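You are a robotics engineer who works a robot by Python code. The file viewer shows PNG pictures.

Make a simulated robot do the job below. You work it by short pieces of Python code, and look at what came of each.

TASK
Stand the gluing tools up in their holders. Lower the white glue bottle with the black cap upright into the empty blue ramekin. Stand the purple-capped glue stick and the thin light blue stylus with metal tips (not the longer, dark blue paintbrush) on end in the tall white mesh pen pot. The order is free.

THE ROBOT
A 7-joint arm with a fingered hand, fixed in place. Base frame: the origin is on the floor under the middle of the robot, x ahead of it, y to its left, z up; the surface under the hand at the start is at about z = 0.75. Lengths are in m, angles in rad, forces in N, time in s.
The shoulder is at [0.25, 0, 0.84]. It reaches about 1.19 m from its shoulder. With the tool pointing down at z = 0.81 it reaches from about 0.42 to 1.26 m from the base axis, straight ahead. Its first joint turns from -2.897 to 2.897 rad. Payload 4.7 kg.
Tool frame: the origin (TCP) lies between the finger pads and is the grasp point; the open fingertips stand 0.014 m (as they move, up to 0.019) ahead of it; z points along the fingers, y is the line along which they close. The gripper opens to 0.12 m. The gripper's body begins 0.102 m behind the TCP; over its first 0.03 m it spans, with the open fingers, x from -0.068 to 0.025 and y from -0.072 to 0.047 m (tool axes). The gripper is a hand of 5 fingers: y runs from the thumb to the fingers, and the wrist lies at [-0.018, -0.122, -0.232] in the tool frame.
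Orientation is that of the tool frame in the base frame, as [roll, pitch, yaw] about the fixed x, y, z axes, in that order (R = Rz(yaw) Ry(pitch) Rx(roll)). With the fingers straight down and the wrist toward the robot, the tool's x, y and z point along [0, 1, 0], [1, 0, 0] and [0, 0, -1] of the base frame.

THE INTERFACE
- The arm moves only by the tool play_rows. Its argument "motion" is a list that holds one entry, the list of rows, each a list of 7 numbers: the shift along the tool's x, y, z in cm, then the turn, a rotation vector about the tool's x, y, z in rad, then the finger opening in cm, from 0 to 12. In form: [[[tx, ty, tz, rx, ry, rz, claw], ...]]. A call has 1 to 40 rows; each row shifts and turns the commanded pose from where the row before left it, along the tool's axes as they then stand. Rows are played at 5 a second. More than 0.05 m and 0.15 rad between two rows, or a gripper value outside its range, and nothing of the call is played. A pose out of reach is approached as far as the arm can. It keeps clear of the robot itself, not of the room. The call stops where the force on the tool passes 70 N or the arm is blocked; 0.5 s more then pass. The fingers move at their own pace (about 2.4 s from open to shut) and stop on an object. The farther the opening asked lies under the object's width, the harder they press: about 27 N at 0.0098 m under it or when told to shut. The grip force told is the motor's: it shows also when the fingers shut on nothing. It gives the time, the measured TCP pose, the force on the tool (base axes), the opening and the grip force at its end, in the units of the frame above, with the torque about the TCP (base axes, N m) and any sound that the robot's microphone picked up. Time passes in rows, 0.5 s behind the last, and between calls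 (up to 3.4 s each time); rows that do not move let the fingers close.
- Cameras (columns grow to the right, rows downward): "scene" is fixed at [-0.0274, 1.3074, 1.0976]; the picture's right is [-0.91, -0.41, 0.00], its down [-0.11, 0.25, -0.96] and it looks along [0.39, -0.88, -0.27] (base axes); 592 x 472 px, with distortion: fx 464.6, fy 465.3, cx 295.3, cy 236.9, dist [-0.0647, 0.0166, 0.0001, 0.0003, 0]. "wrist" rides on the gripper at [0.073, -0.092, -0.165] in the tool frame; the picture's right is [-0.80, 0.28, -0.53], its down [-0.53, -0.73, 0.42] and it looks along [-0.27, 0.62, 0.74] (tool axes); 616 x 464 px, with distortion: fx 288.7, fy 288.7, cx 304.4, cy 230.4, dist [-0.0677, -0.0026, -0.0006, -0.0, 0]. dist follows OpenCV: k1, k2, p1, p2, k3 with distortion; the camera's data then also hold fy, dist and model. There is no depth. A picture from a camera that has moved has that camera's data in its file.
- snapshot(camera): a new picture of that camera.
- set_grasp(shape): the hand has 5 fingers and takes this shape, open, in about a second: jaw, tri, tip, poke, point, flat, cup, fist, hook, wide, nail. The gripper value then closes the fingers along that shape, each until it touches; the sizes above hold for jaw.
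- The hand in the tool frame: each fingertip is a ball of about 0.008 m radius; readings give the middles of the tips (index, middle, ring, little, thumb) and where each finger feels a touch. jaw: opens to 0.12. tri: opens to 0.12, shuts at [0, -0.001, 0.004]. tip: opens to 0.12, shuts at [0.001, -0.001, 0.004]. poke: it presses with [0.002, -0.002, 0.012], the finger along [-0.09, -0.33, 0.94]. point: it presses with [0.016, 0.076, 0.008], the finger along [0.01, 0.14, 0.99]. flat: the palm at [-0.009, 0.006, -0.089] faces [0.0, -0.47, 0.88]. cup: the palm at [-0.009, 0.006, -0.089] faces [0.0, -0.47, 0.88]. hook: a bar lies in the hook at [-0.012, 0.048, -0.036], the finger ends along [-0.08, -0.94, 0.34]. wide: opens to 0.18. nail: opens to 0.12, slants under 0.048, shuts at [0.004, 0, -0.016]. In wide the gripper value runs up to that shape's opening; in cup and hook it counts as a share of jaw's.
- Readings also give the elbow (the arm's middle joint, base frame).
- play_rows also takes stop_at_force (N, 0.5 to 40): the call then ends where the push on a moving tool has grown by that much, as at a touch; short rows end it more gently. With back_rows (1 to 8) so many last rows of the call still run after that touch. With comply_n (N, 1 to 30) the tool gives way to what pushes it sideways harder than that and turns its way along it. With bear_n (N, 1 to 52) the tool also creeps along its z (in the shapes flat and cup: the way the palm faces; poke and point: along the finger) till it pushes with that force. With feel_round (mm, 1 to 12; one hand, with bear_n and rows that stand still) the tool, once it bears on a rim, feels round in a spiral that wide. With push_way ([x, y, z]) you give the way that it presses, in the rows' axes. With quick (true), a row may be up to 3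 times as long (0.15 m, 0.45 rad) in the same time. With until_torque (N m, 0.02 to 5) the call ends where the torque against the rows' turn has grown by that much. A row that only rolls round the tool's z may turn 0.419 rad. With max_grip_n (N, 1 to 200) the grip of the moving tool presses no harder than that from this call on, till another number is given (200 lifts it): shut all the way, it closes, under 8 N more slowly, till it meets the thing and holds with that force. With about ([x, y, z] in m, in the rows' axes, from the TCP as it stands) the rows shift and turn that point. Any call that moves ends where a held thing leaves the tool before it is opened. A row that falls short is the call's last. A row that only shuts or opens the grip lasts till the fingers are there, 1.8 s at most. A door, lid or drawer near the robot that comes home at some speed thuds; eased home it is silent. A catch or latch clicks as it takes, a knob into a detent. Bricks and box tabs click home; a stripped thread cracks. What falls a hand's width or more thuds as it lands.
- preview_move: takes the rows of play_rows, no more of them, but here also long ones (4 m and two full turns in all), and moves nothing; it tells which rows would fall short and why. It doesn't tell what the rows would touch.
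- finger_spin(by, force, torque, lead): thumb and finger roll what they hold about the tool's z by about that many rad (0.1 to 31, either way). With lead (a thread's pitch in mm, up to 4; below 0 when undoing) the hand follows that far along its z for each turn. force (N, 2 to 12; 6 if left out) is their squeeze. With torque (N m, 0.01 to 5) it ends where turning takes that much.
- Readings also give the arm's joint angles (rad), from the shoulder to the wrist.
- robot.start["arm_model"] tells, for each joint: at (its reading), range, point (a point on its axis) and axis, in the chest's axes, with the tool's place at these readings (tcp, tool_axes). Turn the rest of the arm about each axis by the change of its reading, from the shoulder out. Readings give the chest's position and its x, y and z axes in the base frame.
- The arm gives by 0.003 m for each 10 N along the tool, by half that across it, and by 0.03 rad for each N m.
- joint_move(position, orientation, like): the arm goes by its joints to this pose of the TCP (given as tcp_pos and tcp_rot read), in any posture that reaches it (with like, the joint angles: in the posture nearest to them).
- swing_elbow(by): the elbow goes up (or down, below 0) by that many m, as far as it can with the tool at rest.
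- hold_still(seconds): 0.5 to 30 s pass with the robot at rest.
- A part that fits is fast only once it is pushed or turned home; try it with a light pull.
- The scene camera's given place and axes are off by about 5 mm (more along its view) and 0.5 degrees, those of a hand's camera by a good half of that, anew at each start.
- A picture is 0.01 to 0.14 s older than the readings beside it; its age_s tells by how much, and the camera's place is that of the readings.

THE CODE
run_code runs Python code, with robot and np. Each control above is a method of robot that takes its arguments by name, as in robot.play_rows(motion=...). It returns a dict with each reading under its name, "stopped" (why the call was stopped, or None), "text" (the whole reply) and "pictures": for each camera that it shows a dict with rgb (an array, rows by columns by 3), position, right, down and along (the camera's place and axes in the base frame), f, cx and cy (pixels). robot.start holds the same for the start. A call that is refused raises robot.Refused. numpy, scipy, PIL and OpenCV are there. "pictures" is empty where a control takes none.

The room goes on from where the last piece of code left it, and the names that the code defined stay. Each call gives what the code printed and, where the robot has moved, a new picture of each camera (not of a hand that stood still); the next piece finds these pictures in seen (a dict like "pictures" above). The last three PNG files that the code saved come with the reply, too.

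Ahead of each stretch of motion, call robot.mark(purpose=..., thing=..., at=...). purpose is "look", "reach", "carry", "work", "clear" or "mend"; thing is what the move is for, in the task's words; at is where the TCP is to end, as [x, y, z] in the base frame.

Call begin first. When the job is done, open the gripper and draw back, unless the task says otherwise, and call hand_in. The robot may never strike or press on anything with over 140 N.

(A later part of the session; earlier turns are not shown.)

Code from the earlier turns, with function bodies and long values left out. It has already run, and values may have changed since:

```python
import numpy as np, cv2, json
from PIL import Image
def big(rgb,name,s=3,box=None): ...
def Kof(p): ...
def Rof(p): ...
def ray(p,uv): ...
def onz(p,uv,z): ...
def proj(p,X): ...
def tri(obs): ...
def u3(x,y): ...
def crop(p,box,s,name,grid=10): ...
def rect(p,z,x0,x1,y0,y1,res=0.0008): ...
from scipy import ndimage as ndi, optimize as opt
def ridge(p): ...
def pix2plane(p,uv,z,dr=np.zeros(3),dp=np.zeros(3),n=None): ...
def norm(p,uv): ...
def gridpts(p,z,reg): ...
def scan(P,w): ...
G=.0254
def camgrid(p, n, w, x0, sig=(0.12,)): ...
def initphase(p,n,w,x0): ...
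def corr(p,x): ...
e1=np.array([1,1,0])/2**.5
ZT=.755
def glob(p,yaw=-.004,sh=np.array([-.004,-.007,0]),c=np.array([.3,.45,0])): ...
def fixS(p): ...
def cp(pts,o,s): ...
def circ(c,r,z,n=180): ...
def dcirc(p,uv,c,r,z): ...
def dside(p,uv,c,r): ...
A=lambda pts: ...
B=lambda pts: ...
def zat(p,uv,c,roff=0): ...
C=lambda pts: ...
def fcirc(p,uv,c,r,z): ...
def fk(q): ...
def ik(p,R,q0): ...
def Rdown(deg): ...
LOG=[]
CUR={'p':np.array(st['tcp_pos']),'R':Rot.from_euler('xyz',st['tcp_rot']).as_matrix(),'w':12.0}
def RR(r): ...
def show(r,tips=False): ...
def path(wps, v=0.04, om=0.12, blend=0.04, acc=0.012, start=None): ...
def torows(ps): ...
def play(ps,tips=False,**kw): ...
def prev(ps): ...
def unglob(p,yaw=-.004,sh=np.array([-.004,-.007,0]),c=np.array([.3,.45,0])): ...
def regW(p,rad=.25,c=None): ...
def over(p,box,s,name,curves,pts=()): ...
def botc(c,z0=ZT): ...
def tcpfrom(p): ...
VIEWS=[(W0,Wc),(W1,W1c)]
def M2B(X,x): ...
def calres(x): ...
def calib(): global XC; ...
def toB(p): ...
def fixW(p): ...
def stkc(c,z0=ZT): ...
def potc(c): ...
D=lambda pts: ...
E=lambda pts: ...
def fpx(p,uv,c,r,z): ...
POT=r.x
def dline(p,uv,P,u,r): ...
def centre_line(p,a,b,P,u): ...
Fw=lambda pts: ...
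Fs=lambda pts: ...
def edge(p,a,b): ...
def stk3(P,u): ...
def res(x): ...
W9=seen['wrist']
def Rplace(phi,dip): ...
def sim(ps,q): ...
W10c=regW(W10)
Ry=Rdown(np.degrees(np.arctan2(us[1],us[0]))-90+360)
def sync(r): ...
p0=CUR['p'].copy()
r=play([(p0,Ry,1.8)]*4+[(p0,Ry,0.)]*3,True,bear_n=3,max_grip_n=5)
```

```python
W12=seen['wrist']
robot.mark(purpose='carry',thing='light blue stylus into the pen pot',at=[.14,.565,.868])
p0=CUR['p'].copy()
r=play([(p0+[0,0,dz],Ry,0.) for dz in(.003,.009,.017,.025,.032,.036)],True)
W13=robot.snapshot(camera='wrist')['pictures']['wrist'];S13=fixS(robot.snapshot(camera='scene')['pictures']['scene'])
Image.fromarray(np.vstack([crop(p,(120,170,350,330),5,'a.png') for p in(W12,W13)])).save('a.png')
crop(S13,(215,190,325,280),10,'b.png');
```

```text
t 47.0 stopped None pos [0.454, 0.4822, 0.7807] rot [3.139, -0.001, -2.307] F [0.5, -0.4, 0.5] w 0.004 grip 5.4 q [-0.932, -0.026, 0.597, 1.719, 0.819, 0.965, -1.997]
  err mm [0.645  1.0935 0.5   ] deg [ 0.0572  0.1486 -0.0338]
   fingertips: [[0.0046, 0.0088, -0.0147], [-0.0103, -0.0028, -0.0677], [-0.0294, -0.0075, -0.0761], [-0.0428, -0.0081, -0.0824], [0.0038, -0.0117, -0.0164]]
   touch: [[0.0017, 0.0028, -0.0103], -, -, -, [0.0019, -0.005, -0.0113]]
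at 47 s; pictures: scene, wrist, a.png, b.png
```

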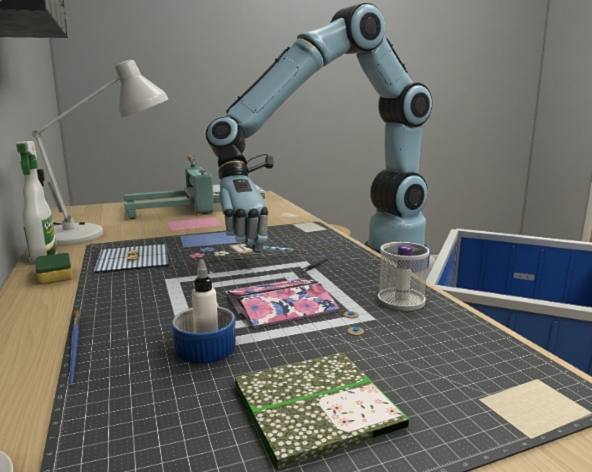

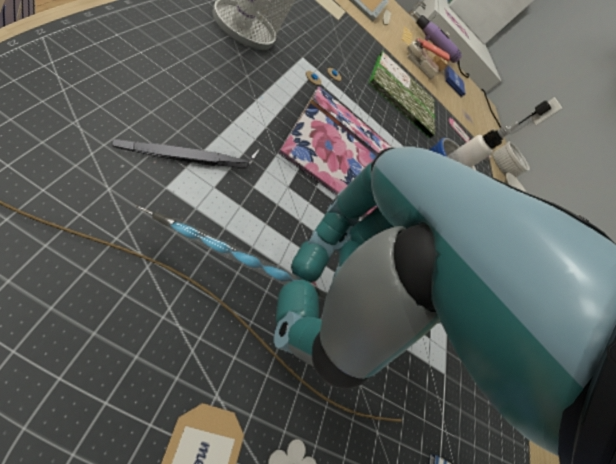

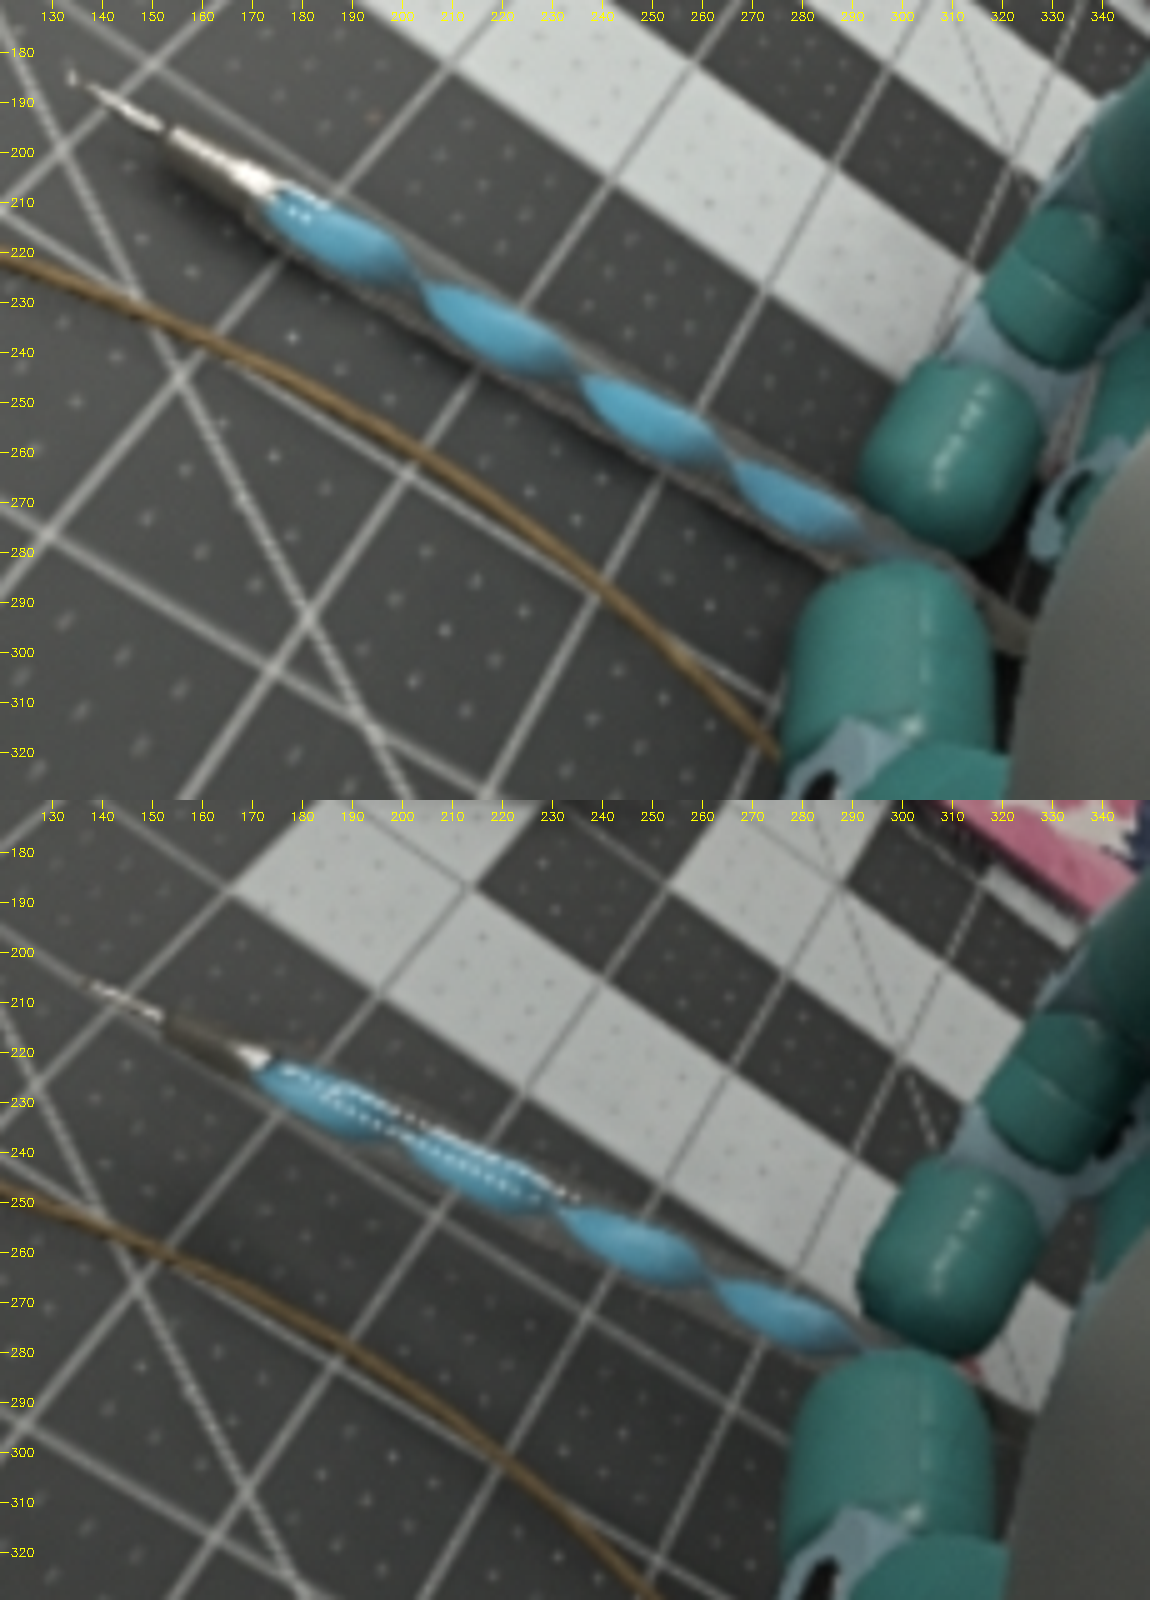

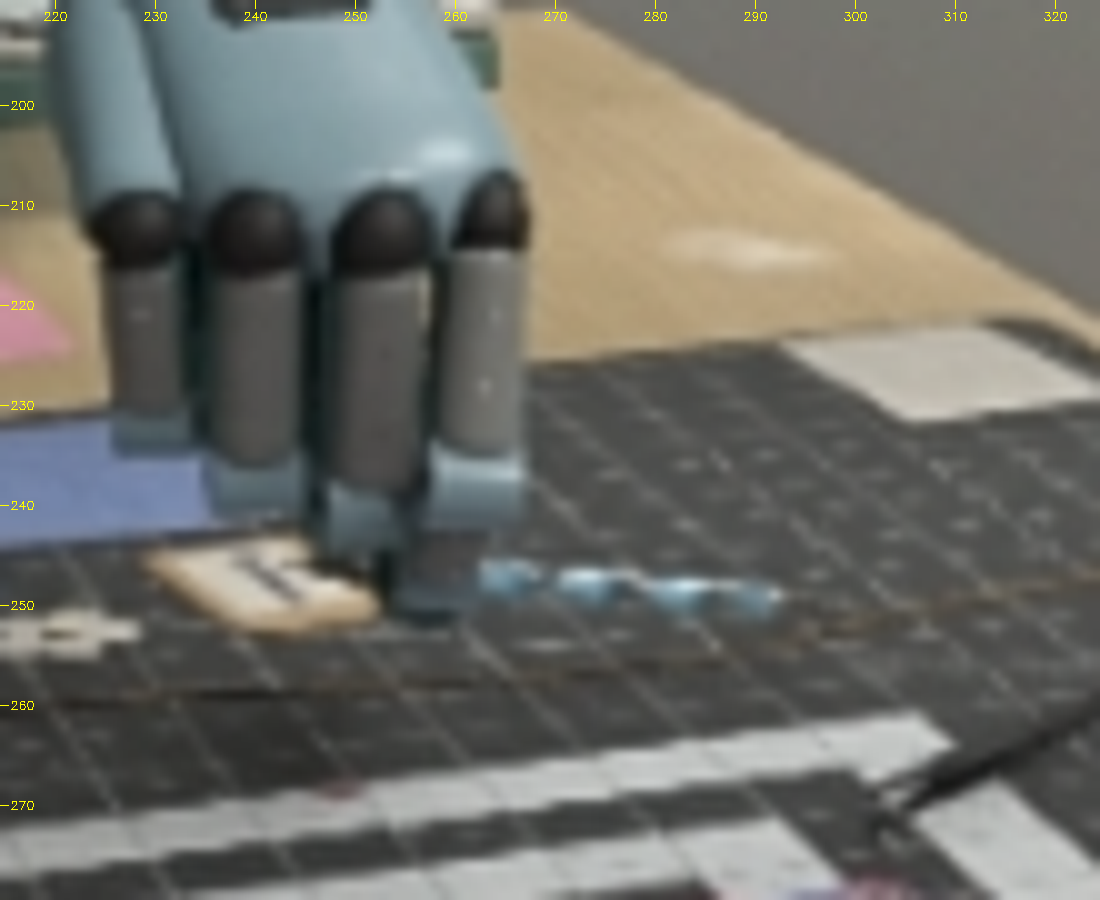

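```python
W13c=regW(W13);VIEWS.append((W13,W13c));W12c=regW(W12);calib()
print('tip on mat before lift',onz(W12c,(134,185.5),.759),'barrel end',onz(W12c,(173.5,210),.759))
rr=LOG[-1];Rt=RR(rr);Pt=np.array(rr['tcp_pos'])
X1,e=tri([(toB(W13c),(171.5,223)),(toB(S13),(292.6,249.4))]);print(Rt.T@(X1-Pt),e)
X2,e=tri([(toB(W13c),(291,279)),(toB(S13),(262,247))]);print(Rt.T@(X2-Pt),e)
u=(X1-X2)/np.linalg.norm(X1-X2);print('axis tool',Rt.T@u)
Xt=X1+u*.0235;print('tip',Rt.T@(Xt-Pt),proj(toB(W13c),Xt))
def stkp(c): return stk3(np.array([c[0],c[1],ZT+.004]),np.array([0,0,1.]))
W9c=regW(W9)
c9=np.array([POT[0]-.001,POT[1]-.004])
over(W9c,(185,225,345,375),7,'a.png',potc(POT)+stkp(c9))
over(S13,(365,225,445,320),10,'b.png',potc(POT)+stkp(c9))
over(W10c,(190,0,320,85),9,'c.png',potc(POT)+stkp(c9))
```

```text
n 97689 score -0.3363487832755023 dpos mm [-0.1189  6.6286  0.2647] drot mrad [ 3.8497 -3.7152 -1.2463]
n 94815 score -0.2924795504923899 dpos mm [0.0979 6.5125 0.5968] drot mrad [ 2.4611 -2.4677 -2.7856]
mat [ 0.8116 -2.8446  0.184   5.6247] handeye [ 4.3668  1.2741  1.9834  1.0594  0.0081 -5.4215]
sd [0.364  0.3762 2.7241 1.0011 1.4586 1.2218 2.0218 0.773  0.7126 0.926 ]
[ 0.9  0.  -0.3 -0.2  0.2 -0.  -0.5 -0.2 -0.6  0.2 -0.5  0.   0.2 -0.9  0.3 -0.1 -0.4 -0.3 -0.7  0.4 -0.4  0.2  0.4 -0.2 -0.9  0.9  0.3  0.3 -0.2
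 -0.3  0.7 -0.3 -0.1  0.2  0.7 -0.1 -0.  -0.1 -0.   0.2  0.3  0.1 -0.6 -0.8 -0.1  0.  -0.2  0.4  0.4  0.8  0.3 -0.4  0.2 -0.4 -0.6  0.8  0.2  0.6
 -0.8  0.3  1.  -0.2  0.6  0.3 -0.   0.1  0.1 -0.3 -0.2 -1.   0.6  0.1  1.5  0.4  0.7  0.2  0.  -1.1  0.1 -0.6  0.3 -1. ]
tip on mat before lift [0.3774 0.3965 0.759 ] barrel end [0.3939 0.4145 0.759 ]
[ 0.0904 -0.0006  0.006 ] [np.float64(0.0010212480304782725), np.float64(0.0010212480304782271)]
[ 0.0137  0.0007 -0.0109] [np.float64(0.0050310422618067225), np.float64(0.005031042261806886)]
axis tool [ 0.9763 -0.0176  0.2157]
tip [ 0.1133 -0.0011  0.0111] [[135.517  205.5627]]
n 49642 score -0.40606175232156366 dpos mm [4.362  2.5778 0.3411] drot mrad [-2.2782 -2.3289 -0.262 ]
at 47 s; pictures: a.png, b.png, c.png
```

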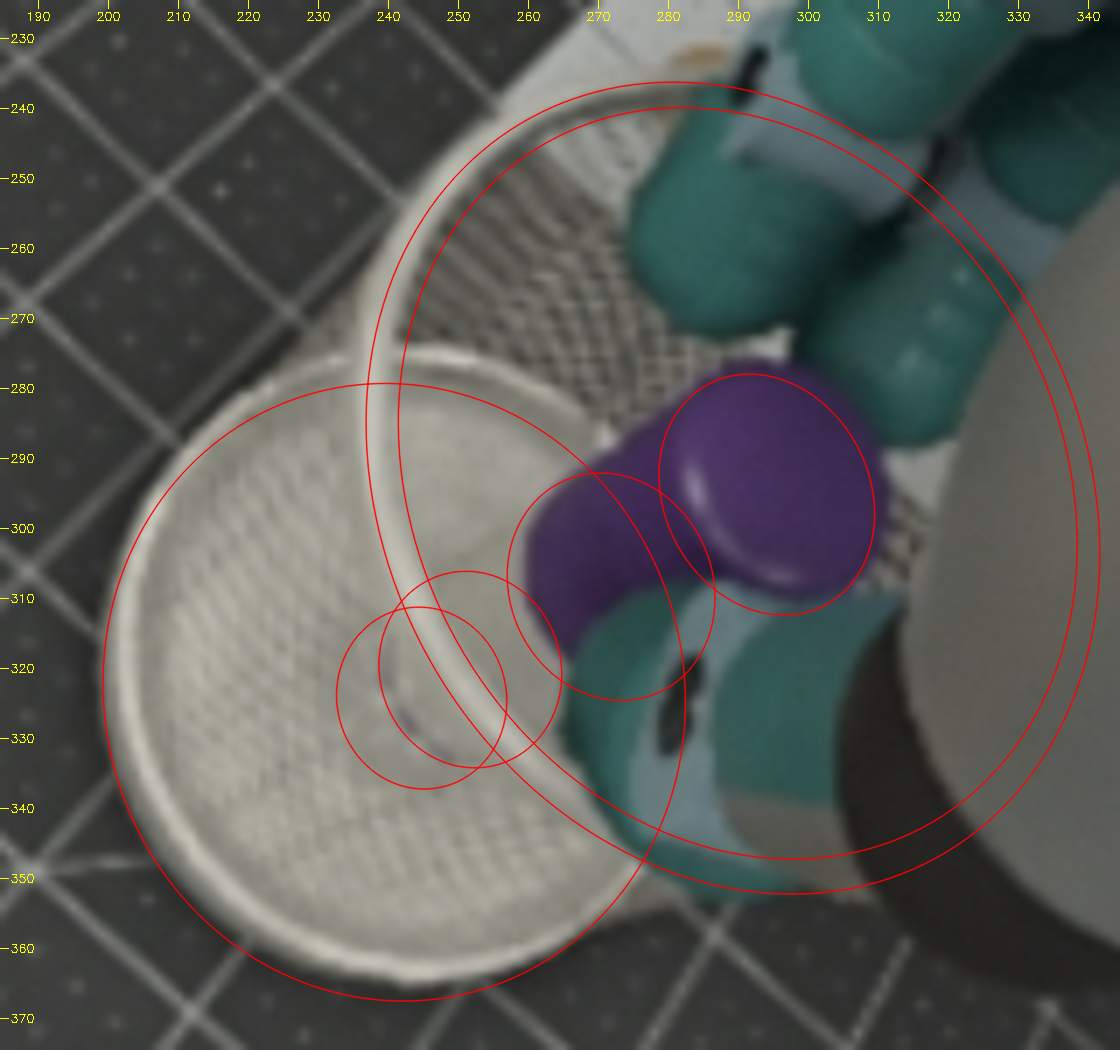

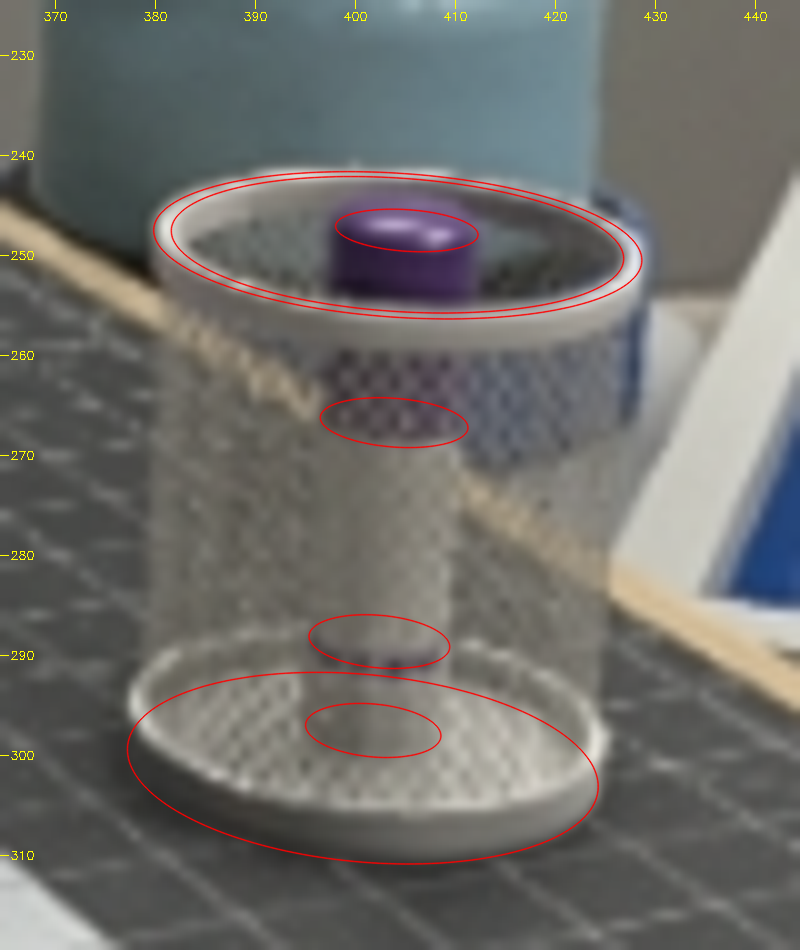

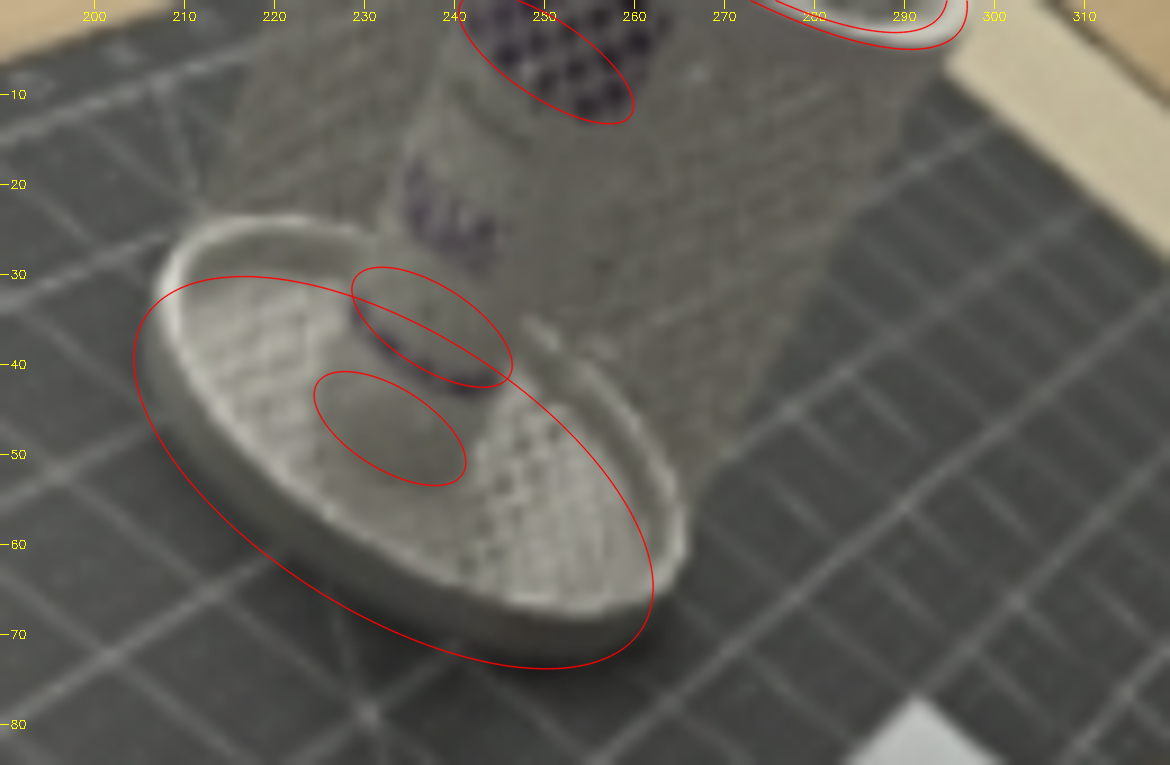

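```python
tipT=np.array([.1133,-.0011,.0111]);axT=np.array([.9763,-.0176,.2157]);axT/=np.linalg.norm(axT)
pot=M2B([POT[0],POT[1]+.0005,ZT],XC);stkP=M2B([POT[0],POT[1]-.003,ZT],XC)
q=np.array(LOG[-1]['joint angles'])
def Ryp(yaw,pitch): return Rplace(yaw-90,90-pitch)
print(np.allclose(Ryp(137.85,0),Rdown(137.85)))
def carry(phi,mid):
    Rq=Rplace(phi,20.5);f=np.array([np.cos(np.radians(phi)),np.sin(np.radians(phi)),0])
    pt=pot+f*.025+[0,0,.125]-Rq@tipT
    return path([(CUR['p']+[-.01,0,.07],Ryp(135,3),0),(mid[0],Ryp(*mid[1]),0),(pt,Rq,0)],v=.03,om=.09,acc=.006,blend=.06),pt,Rq
for phi,mid in((10,([.25,.55,.985],(108,25))),(10,([.25,.55,.985],(100,15))),(20,([.25,.55,.985],(110,15))),(30,([.22,.55,.99],(120,15))),(0,([.27,.55,.98],(105,20)))):
    ps,pt,Rq=carry(phi,mid);Q=sim(ps+path([(pt-[0,0,.12],Rq,0)],start=(pt,Rq,0)),q)
    print(phi,mid,len(ps),Q[-1].round(2),'err',Q[:,7].max().round(4),'step',np.abs(np.diff(Q[:,:7],axis=0)).max().round(2),'minj6',np.abs(Q[:,5]).min().round(2))
    print(robot.preview_move(motion=[torows(ps+path([(pt-[0,0,.12],Rq,0)],start=(pt,Rq,0)))])['text'].split('\n')[0])
```

```text
True
10 ([0.25, 0.55, 0.985], (108, 25)) 25 [-2.15 -0.16  0.84  1.68 -1.55  1.18  0.96  0.  ] err 0.0 step 0.34 minj6 0.46
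every row is in reach
10 ([0.25, 0.55, 0.985], (100, 15)) 26 [-2.15 -0.11  0.76  1.74 -1.56  1.18  0.99  0.  ] err 0.0 step 0.32 minj6 0.53
every row is in reach
20 ([0.25, 0.55, 0.985], (110, 15)) 26 [-2.13 -0.27  0.91  1.72 -1.7   1.04  0.98  0.  ] err 0.0 step 0.25 minj6 0.52
every row is in reach
30 ([0.22, 0.55, 0.99], (120, 15)) 27 [-2.08 -0.47  1.12  1.66 -1.83  0.88  0.95  0.  ] err 0.0 step 0.24 minj6 0.46
every row is in reach
0 ([0.27, 0.55, 0.98], (105, 20)) 25 [-2.16 -0.04  0.75  1.65 -1.42  1.31  0.97  0.  ] err 0.0 step 0.34 minj6 0.49
every row is in reach
at 47 s; pictures: scene, wrist
```

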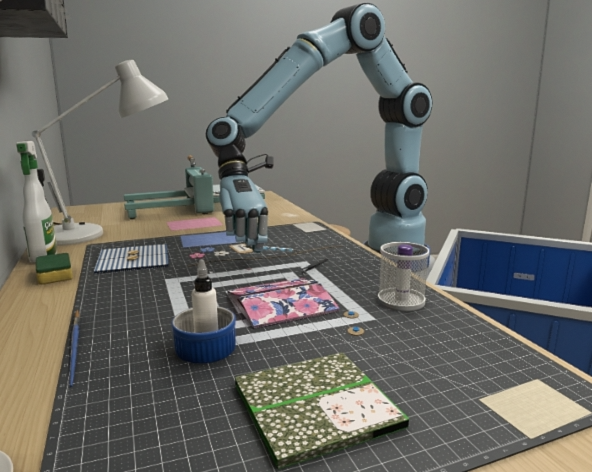

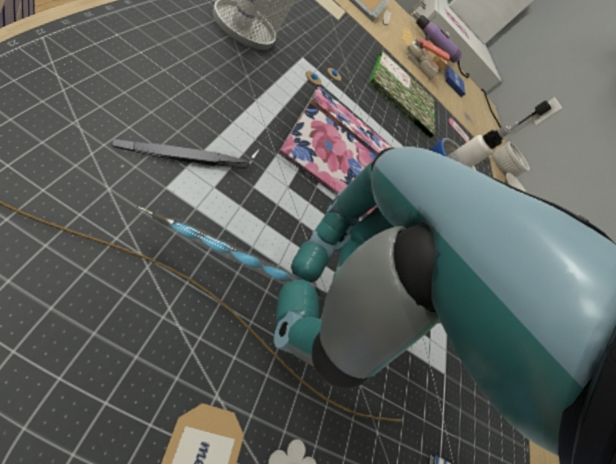

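```python
phi=20;ps,pt,Rq=carry(phi,([.25,.55,.99],(110,15)))
f=np.array([np.cos(np.radians(phi)),np.sin(np.radians(phi)),0])
for p,R,w in ps[::3]: print(p,p+R@tipT)
robot.mark(purpose='carry',thing='light blue stylus into the pen pot',at=(pt-[0,0,.12]-f*.007).tolist())
r=play(ps,True)
W14=robot.snapshot(camera='wrist')['pictures']['wrist'];S14=fixS(robot.snapshot(camera='scene')['pictures']['scene'])
rr=r;Pt=np.array(r['tcp_pos']);Rt=RR(r)
line=np.array([Pt+Rt@(tipT-axT*s) for s in np.linspace(0,.14,20)])
def potB(): return [circ(pot,.041,.852),circ(pot,.037,.852),circ(stkP,.0126,.855)]
over(fixW(W14),(60,130,350,330),5,'a.png',[line]+potB())
over(toB(S14),(345,140,465,320),6,'b.png',[line]+potB())
```

```text
[0.4529 0.4811 0.7832] [0.3775 0.3965 0.7719]
[0.4455 0.4817 0.8251] [0.3677 0.3999 0.8102]
[0.3973 0.4975 0.8835] [0.3115 0.4262 0.8609]
[0.3297 0.5216 0.9324] [0.2358 0.4651 0.9017]
[0.2642 0.5448 0.979 ] [0.1657 0.5038 0.9394]
[0.2319 0.5543 0.99  ] [0.1425 0.5206 0.9283]
[0.21   0.5596 0.9901] [0.1385 0.5324 0.9058]
[0.188  0.5649 0.9902] [0.1393 0.546  0.889 ]
[0.1728 0.5685 0.9902] [0.142  0.5561 0.8813]
t 52.7 stopped None pos [0.1698, 0.5686, 0.9909] rot [3.134, 1.211, -2.799] F [0.0, 0.6, -0.3] w 0.0025 grip 5.2 q [-2.126, -0.295, 0.677, 1.749, -1.566, 1.026, 0.714]
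  err mm [ 0.0268 -0.6141  0.7037] deg [0.1048 0.1598 0.0364]
   fingertips: [[0.005, 0.0088, -0.0146], [-0.0103, -0.0028, -0.0677], [-0.0302, -0.0065, -0.0753], [-0.0442, -0.0081, -0.0822], [0.0024, -0.0117, -0.0155]]
   touch: [[0.0004, 0.0021, -0.0088], -, -, -, [0.0016, -0.005, -0.0112]]
at 53 s; pictures: scene, wrist, a.png, b.png
```

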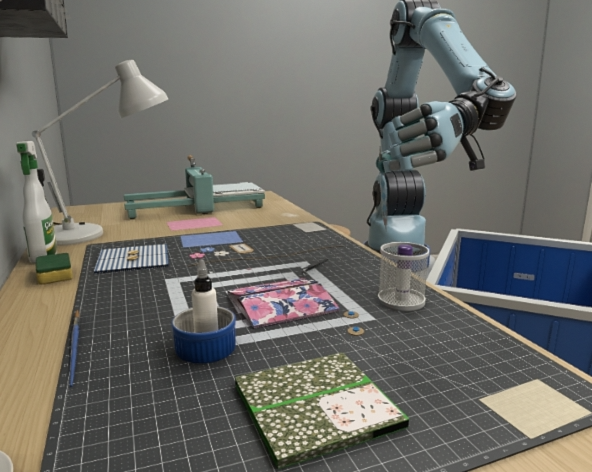

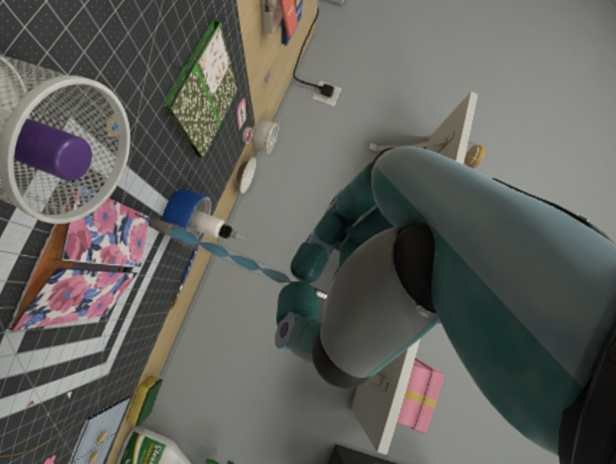

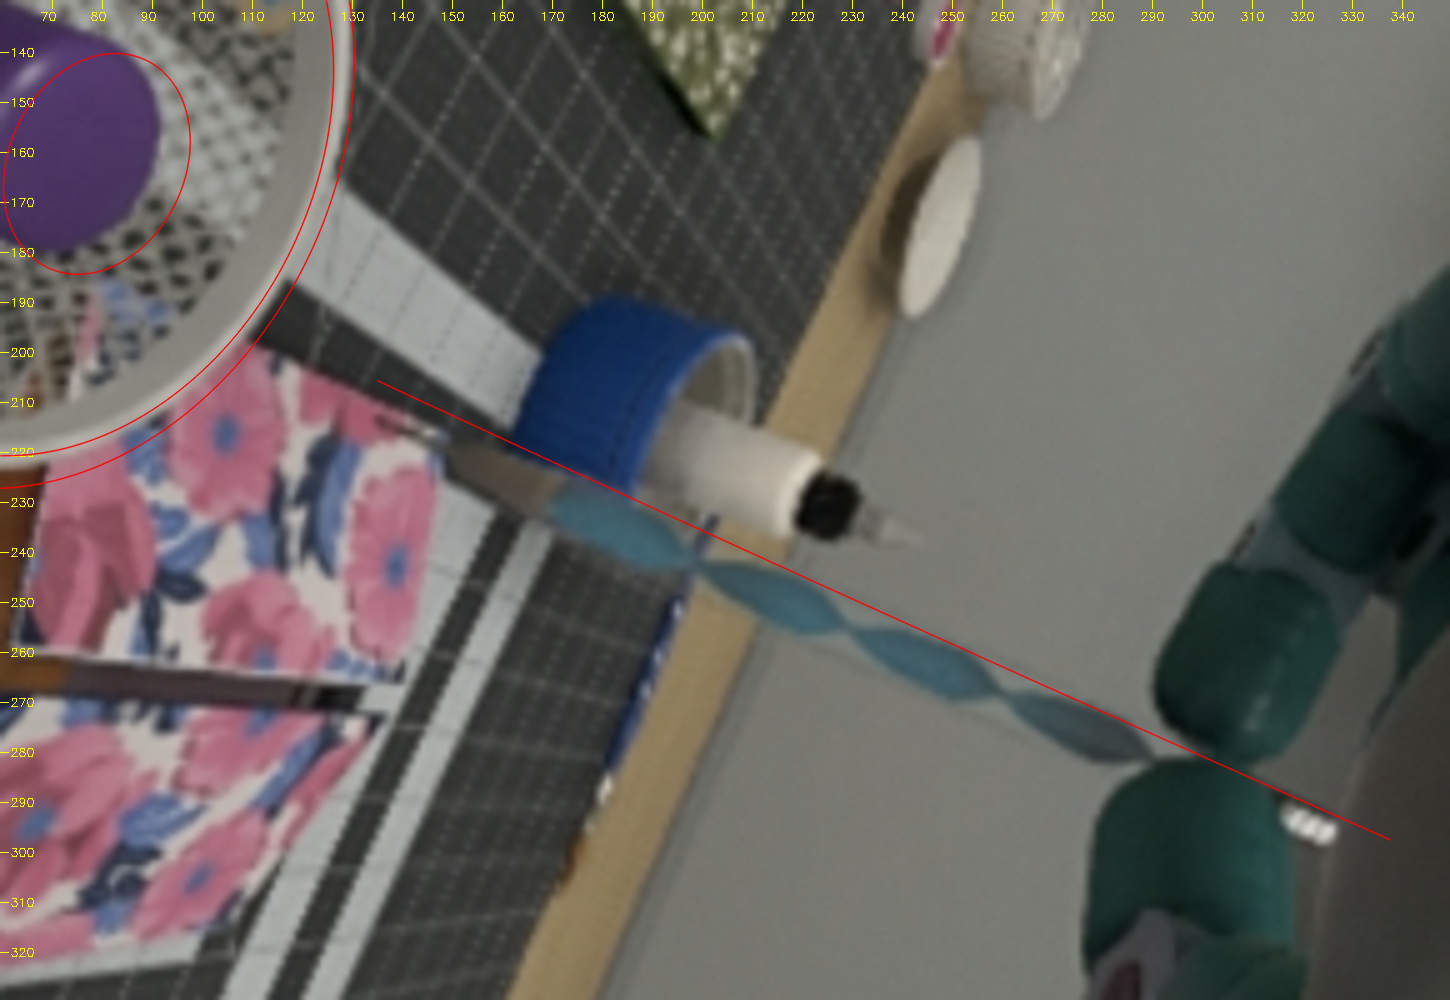

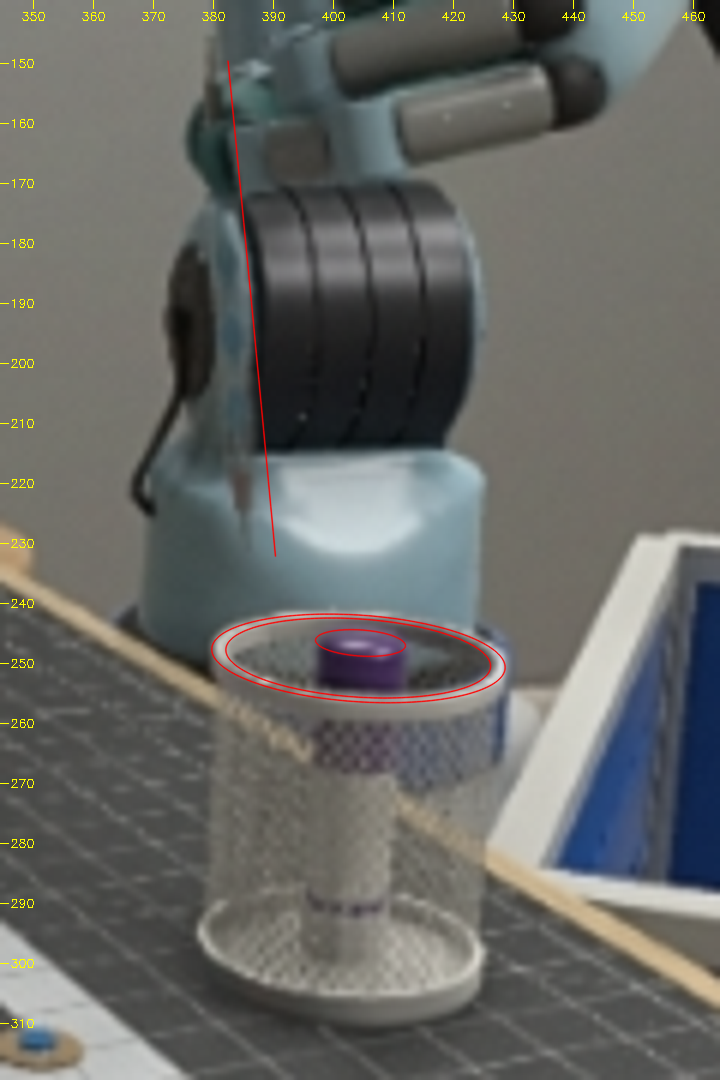

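```python
W14c=regW(W14,rad=.35,c=np.array([.15,.65,0]))
Wb=toB(W14c);print('vs calib',(Wb['position']-fixW(W14)['position'])*1000)
crop(S14,(365,145,405,240),11,'b.png')
over(Wb,(0,60,190,250),6,'a.png',potB())
Wb2=fixW(W14);Sb=toB(S14)
for W in(Wb,Wb2):
    X1,e1_=tri([(W,(170,230.5)),(Sb,(384.4,219))]);X2,e2_=tri([(W,(316,292.5)),(Sb,(379.9,160))]);X3,e3_=tri([(W,(149.5,220.5)),(Sb,(385,225))])
    print(X1,X2,X3,e1_,e2_,e3_,np.linalg.norm(X1-X2),Rt.T@(X1-Pt),Rt.T@(X2-Pt))
```

```text
n 25487 score -0.38760451986171574 dpos mm [-17.5929 -11.4994   4.892 ] drot mrad [ 0.6824 -3.7644 -4.7178]
vs calib [-16.4813 -17.8429   0.5568]
[0.1515 0.5572 0.8995] [0.1633 0.5675 1.0058] [0.149  0.5543 0.8869] [np.float64(0.003919081738657319), np.float64(0.003919081738657184)] [np.float64(0.003144726818129653), np.float64(0.0031447268181299423)] [np.float64(0.0061196077244944965), np.float64(0.006119607724494452)] 0.10751428979207993 [ 0.093  -0.0047  0.0125] [-0.0117  0.0013 -0.0113]
[0.1531 0.5607 0.9037] [0.1635 0.5673 1.004 ] [0.151  0.5587 0.8916] [np.float64(0.0001608065704038982), np.float64(0.0001608065704039375)] [np.float64(0.0013695047350254805), np.float64(0.0013695047350252851)] [np.float64(0.0014438962328515625), np.float64(0.0014438962328515662)] 0.10111177227362456 [ 0.0881 -0.002   0.0135] [-0.01    0.0009 -0.0106]
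at 53 s; pictures: b.png, a.png
```

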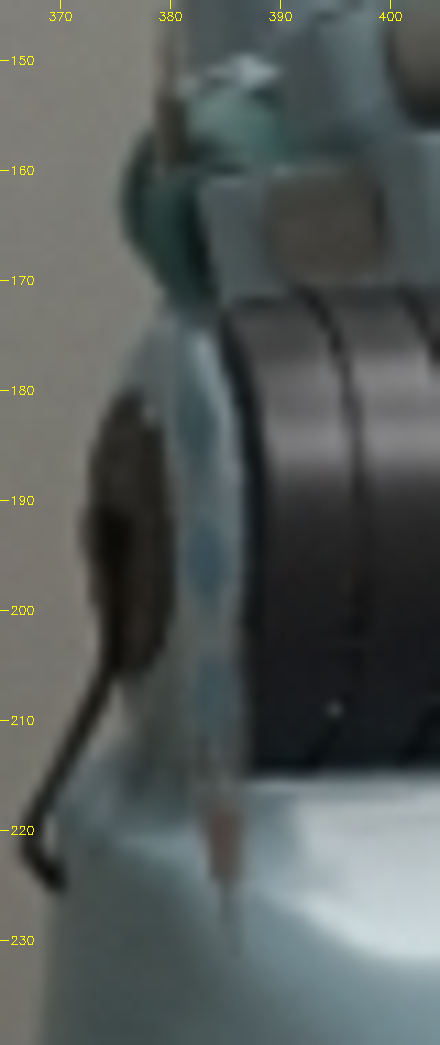

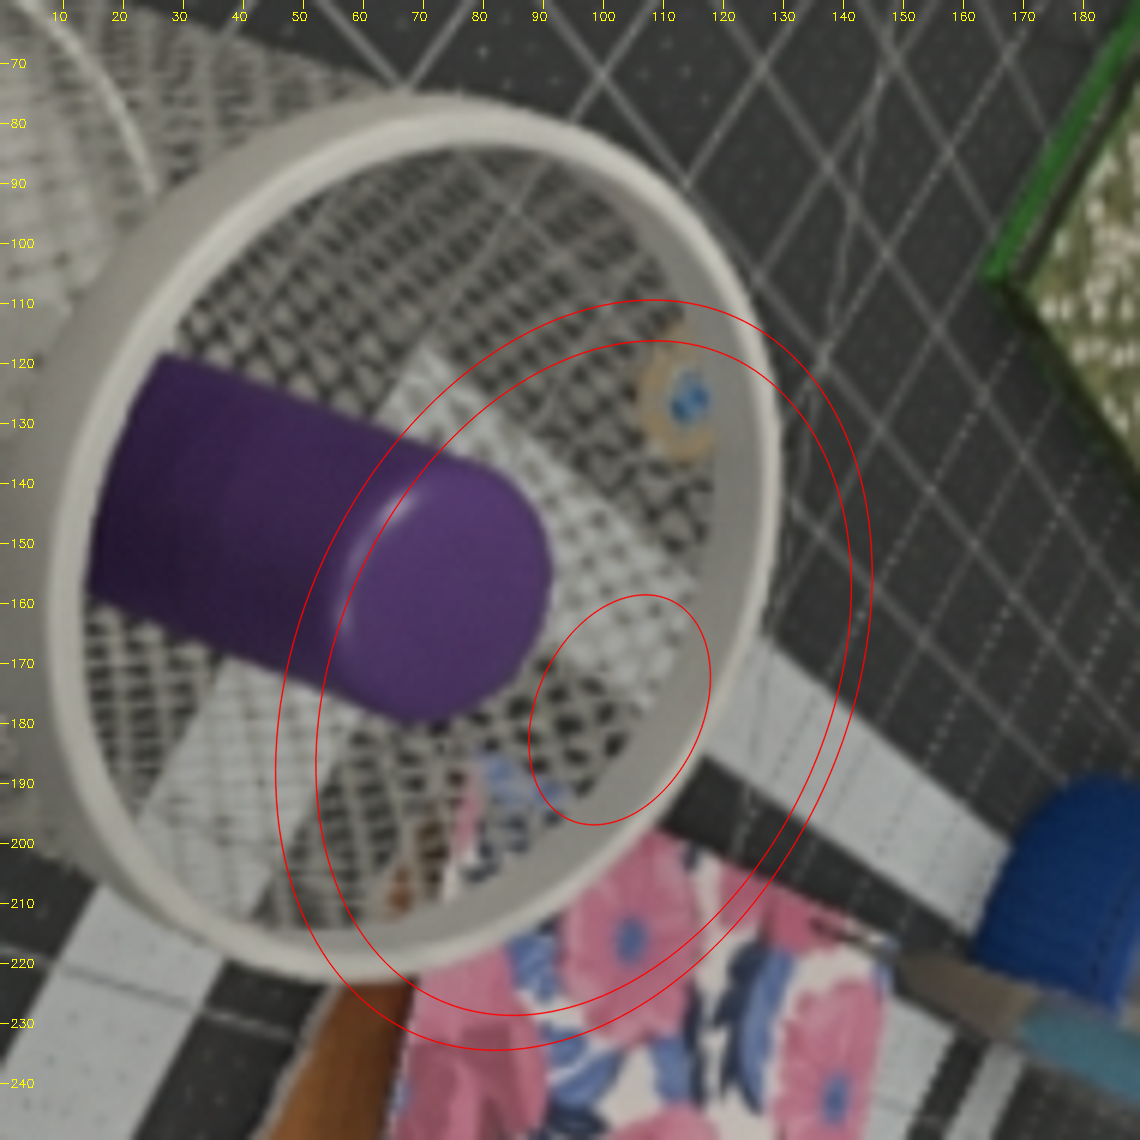

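```python
W14c['position']=W14c['position']+e1*G;Wb=toB(W14c);print('vs calib',(Wb['position']-fixW(W14)['position'])*1000)
H=lambda pts:cp(pts,(0,60),6)
r=opt.least_squares(lambda x:fpx(Wb,H([(782,470),(745,280),(640,160),(760,640),(650,830),(500,950),(350,982),(200,945)]),x[:2],.041,.851),pot[:2]);print('pot',r.x,r.fun.round(1),pot);potN=r.x
r=opt.least_squares(lambda x:np.r_[dside(Wb,H([(180,357),(440,448),(100,600),(350,706)]),x[:2],.0126),dside(Sb,[(397.3,251),(412.1,251)],x[:2],.0126),fpx(Wb,H([(552,570),(520,655)]),x[:2],.0115,x[2])],[*stkP[:2],.855]);print('stick',r.x,r.fun.round(1),stkP);stkN=r.x
X1,ea=tri([(Wb,(170,230.5)),(Sb,(384.4,218.3))]);X2,eb=tri([(Wb,(316,292.5)),(Sb,(379.9,160))]);Xt,ec=tri([(Wb,(134.5,213.5)),(Sb,(385.8,232))])
print(X1,X2,Xt,ea,eb,ec)
ua=(Xt-X2)/np.linalg.norm(Xt-X2);print('axis',ua,'along f',np.degrees(ua@f),'side',np.degrees(ua@np.cross([0,0,1],f)),'len',np.linalg.norm(Xt-X2),np.linalg.norm(Xt-X1))
print('tip tool',Rt.T@(Xt-Pt),'axis tool',Rt.T@ua)
over(Wb,(0,60,190,250),6,'a.png',[circ(potN,.041,.851),circ(potN,.037,.852),circ(stkN,.0126,stkN[2]-.002),np.linspace(Xt,X2,9)])
```

```text
vs calib [1.3779 0.2184 0.5568]
pot [0.1197 0.5527] [ 0.1 -1.2 -1.4 -0.6 -0.  -0.5 -0.2 -1.7] [0.1191 0.5496 0.7552]
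stick [0.1191 0.5461 0.8533] [-1.2 -0.2 -0.7 -0.1 -0.5  0.3 -0.6  0.6] [0.1192 0.5461 0.7552]
[0.1534 0.5602 0.905 ] [0.1637 0.5662 1.0044] [0.1501 0.559  0.8809] [np.float64(0.00045196759702683547), np.float64(0.00045196759702663663)] [np.float64(0.0018575323147566381), np.float64(0.0018575323147563571)] [np.float64(0.00028789268523124895), np.float64(0.0002878926852311255)]
axis [-0.1097 -0.0577 -0.9923] along f -7.036752125324163 side -0.9568914959737483 len 0.12440866418235237 0.024333719555001958
tip tool [ 0.1106 -0.0026  0.0183] axis tool [ 0.972  -0.0193  0.2344]
at 53 s; pictures: a.png
```

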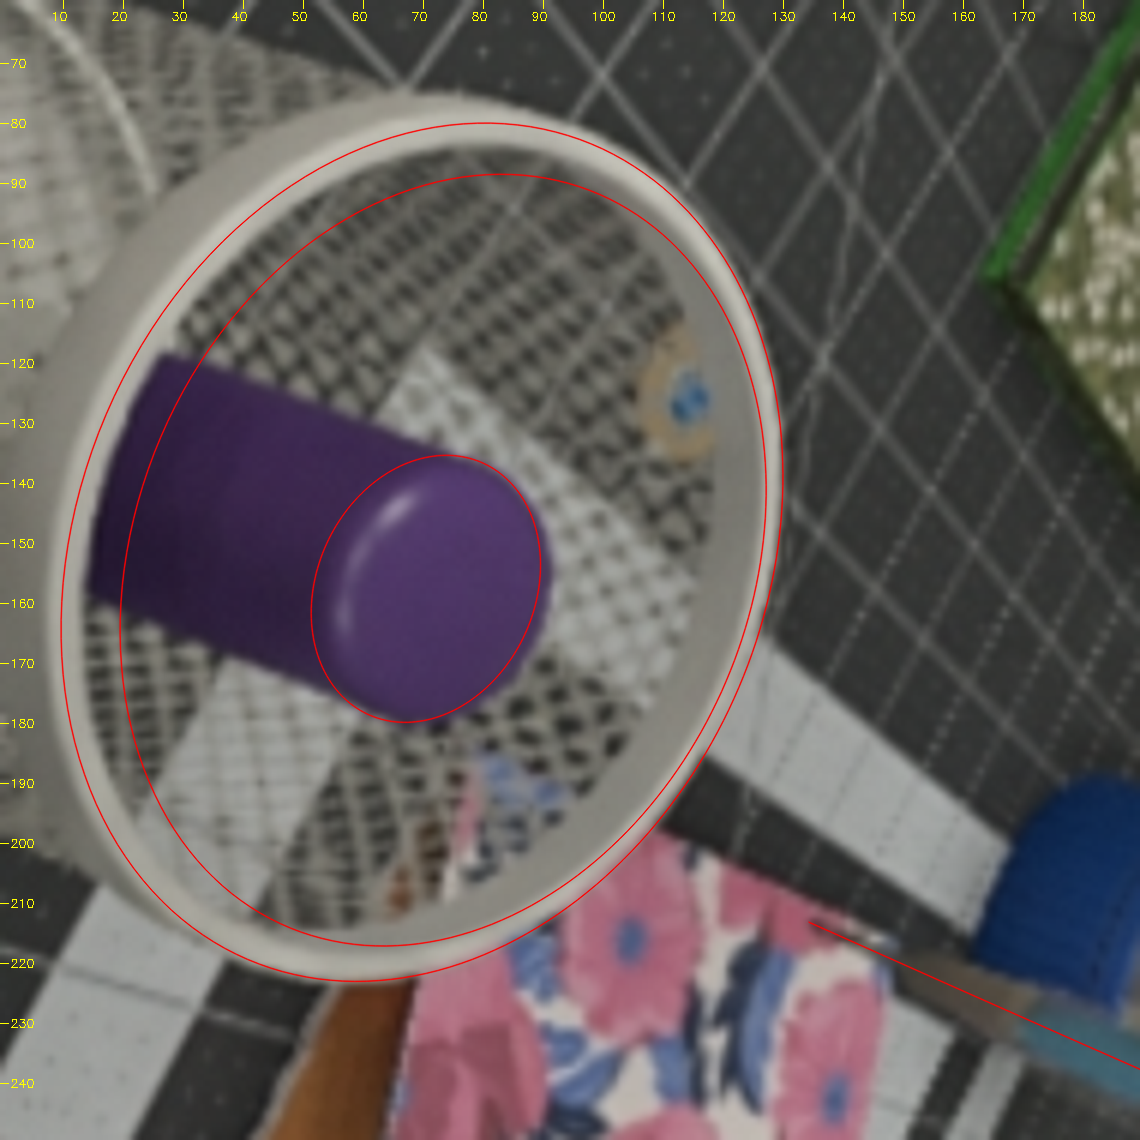

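```python
pc=np.array([.1192,.551,0]);fr=np.array([np.cos(np.radians(27)),np.sin(np.radians(27)),0])
tipC=CUR['R'].T@(Xt-CUR['p'])   # tip relative to the commanded pose
Rq2=Rplace(phi,22.5)
def attip(X,R): return (np.array(X)-R@tipC,R,0.)
ps=path([attip(pc+fr*.0245+[0,0,.862],Rq),attip(pc+fr*.0165+[0,0,.770],Rq2)],v=.016,acc=.004,blend=.012)
for p,R,w in ps: print(p,p+R@tipC)
r=play(ps,True)
W15=robot.snapshot(camera='wrist')['pictures']['wrist'];S15=fixS(robot.snapshot(camera='scene')['pictures']['scene'])
Xe=CUR['p']+CUR['R']@tipC;ue=CUR['R']@Rq.T@ua;line=np.linspace(Xe,Xe-ue*.14,20)
over(fixW(W15),(90,120,350,350),5,'a.png',[line])
over(toB(S15),(360,200,460,320),9,'b.png',[line])
```

```text
[0.1688 0.5695 0.9882] [0.1491 0.5593 0.8789]
[0.1661 0.5705 0.9826] [0.1464 0.5602 0.8733]
[0.1621 0.5718 0.9732] [0.1424 0.5616 0.864 ]
[0.1603 0.5721 0.9593] [0.1401 0.5617 0.8501]
[0.1597 0.5717 0.9434] [0.1389 0.561  0.8344]
[0.1591 0.5713 0.9275] [0.1377 0.5604 0.8186]
[0.1584 0.5709 0.9116] [0.1364 0.5598 0.8028]
[0.1579 0.5705 0.8973] [0.1353 0.5592 0.7887]
[0.1575 0.5702 0.887 ] [0.1346 0.5588 0.7785]
[0.1573 0.5701 0.8807] [0.1341 0.5586 0.7722]
[0.1572 0.57   0.8784] [0.1339 0.5585 0.77  ]
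t 55.2 stopped None pos [0.1589, 0.5698, 0.8809] rot [-3.136, 1.182, -2.79] F [0.8, 1.2, -0.3] w 0.0025 grip 5.4 q [-2.142, -0.225, 0.819, 1.749, -1.66, 1.031, 0.965]
  err mm [ 1.7218 -0.2267  2.4566] deg [-0.0379 -0.2519 -0.1515]
   fingertips: [[0.005, 0.0088, -0.0146], [-0.0103, -0.0028, -0.0677], [-0.0302, -0.0065, -0.0753], [-0.0442, -0.0081, -0.0822], [0.0024, -0.0117, -0.0155]]
   touch: [[0.0003, 0.0022, -0.0101], -, -, -, [0.0019, -0.005, -0.0115]]
at 55 s; pictures: scene, wrist, a.png, b.png
```

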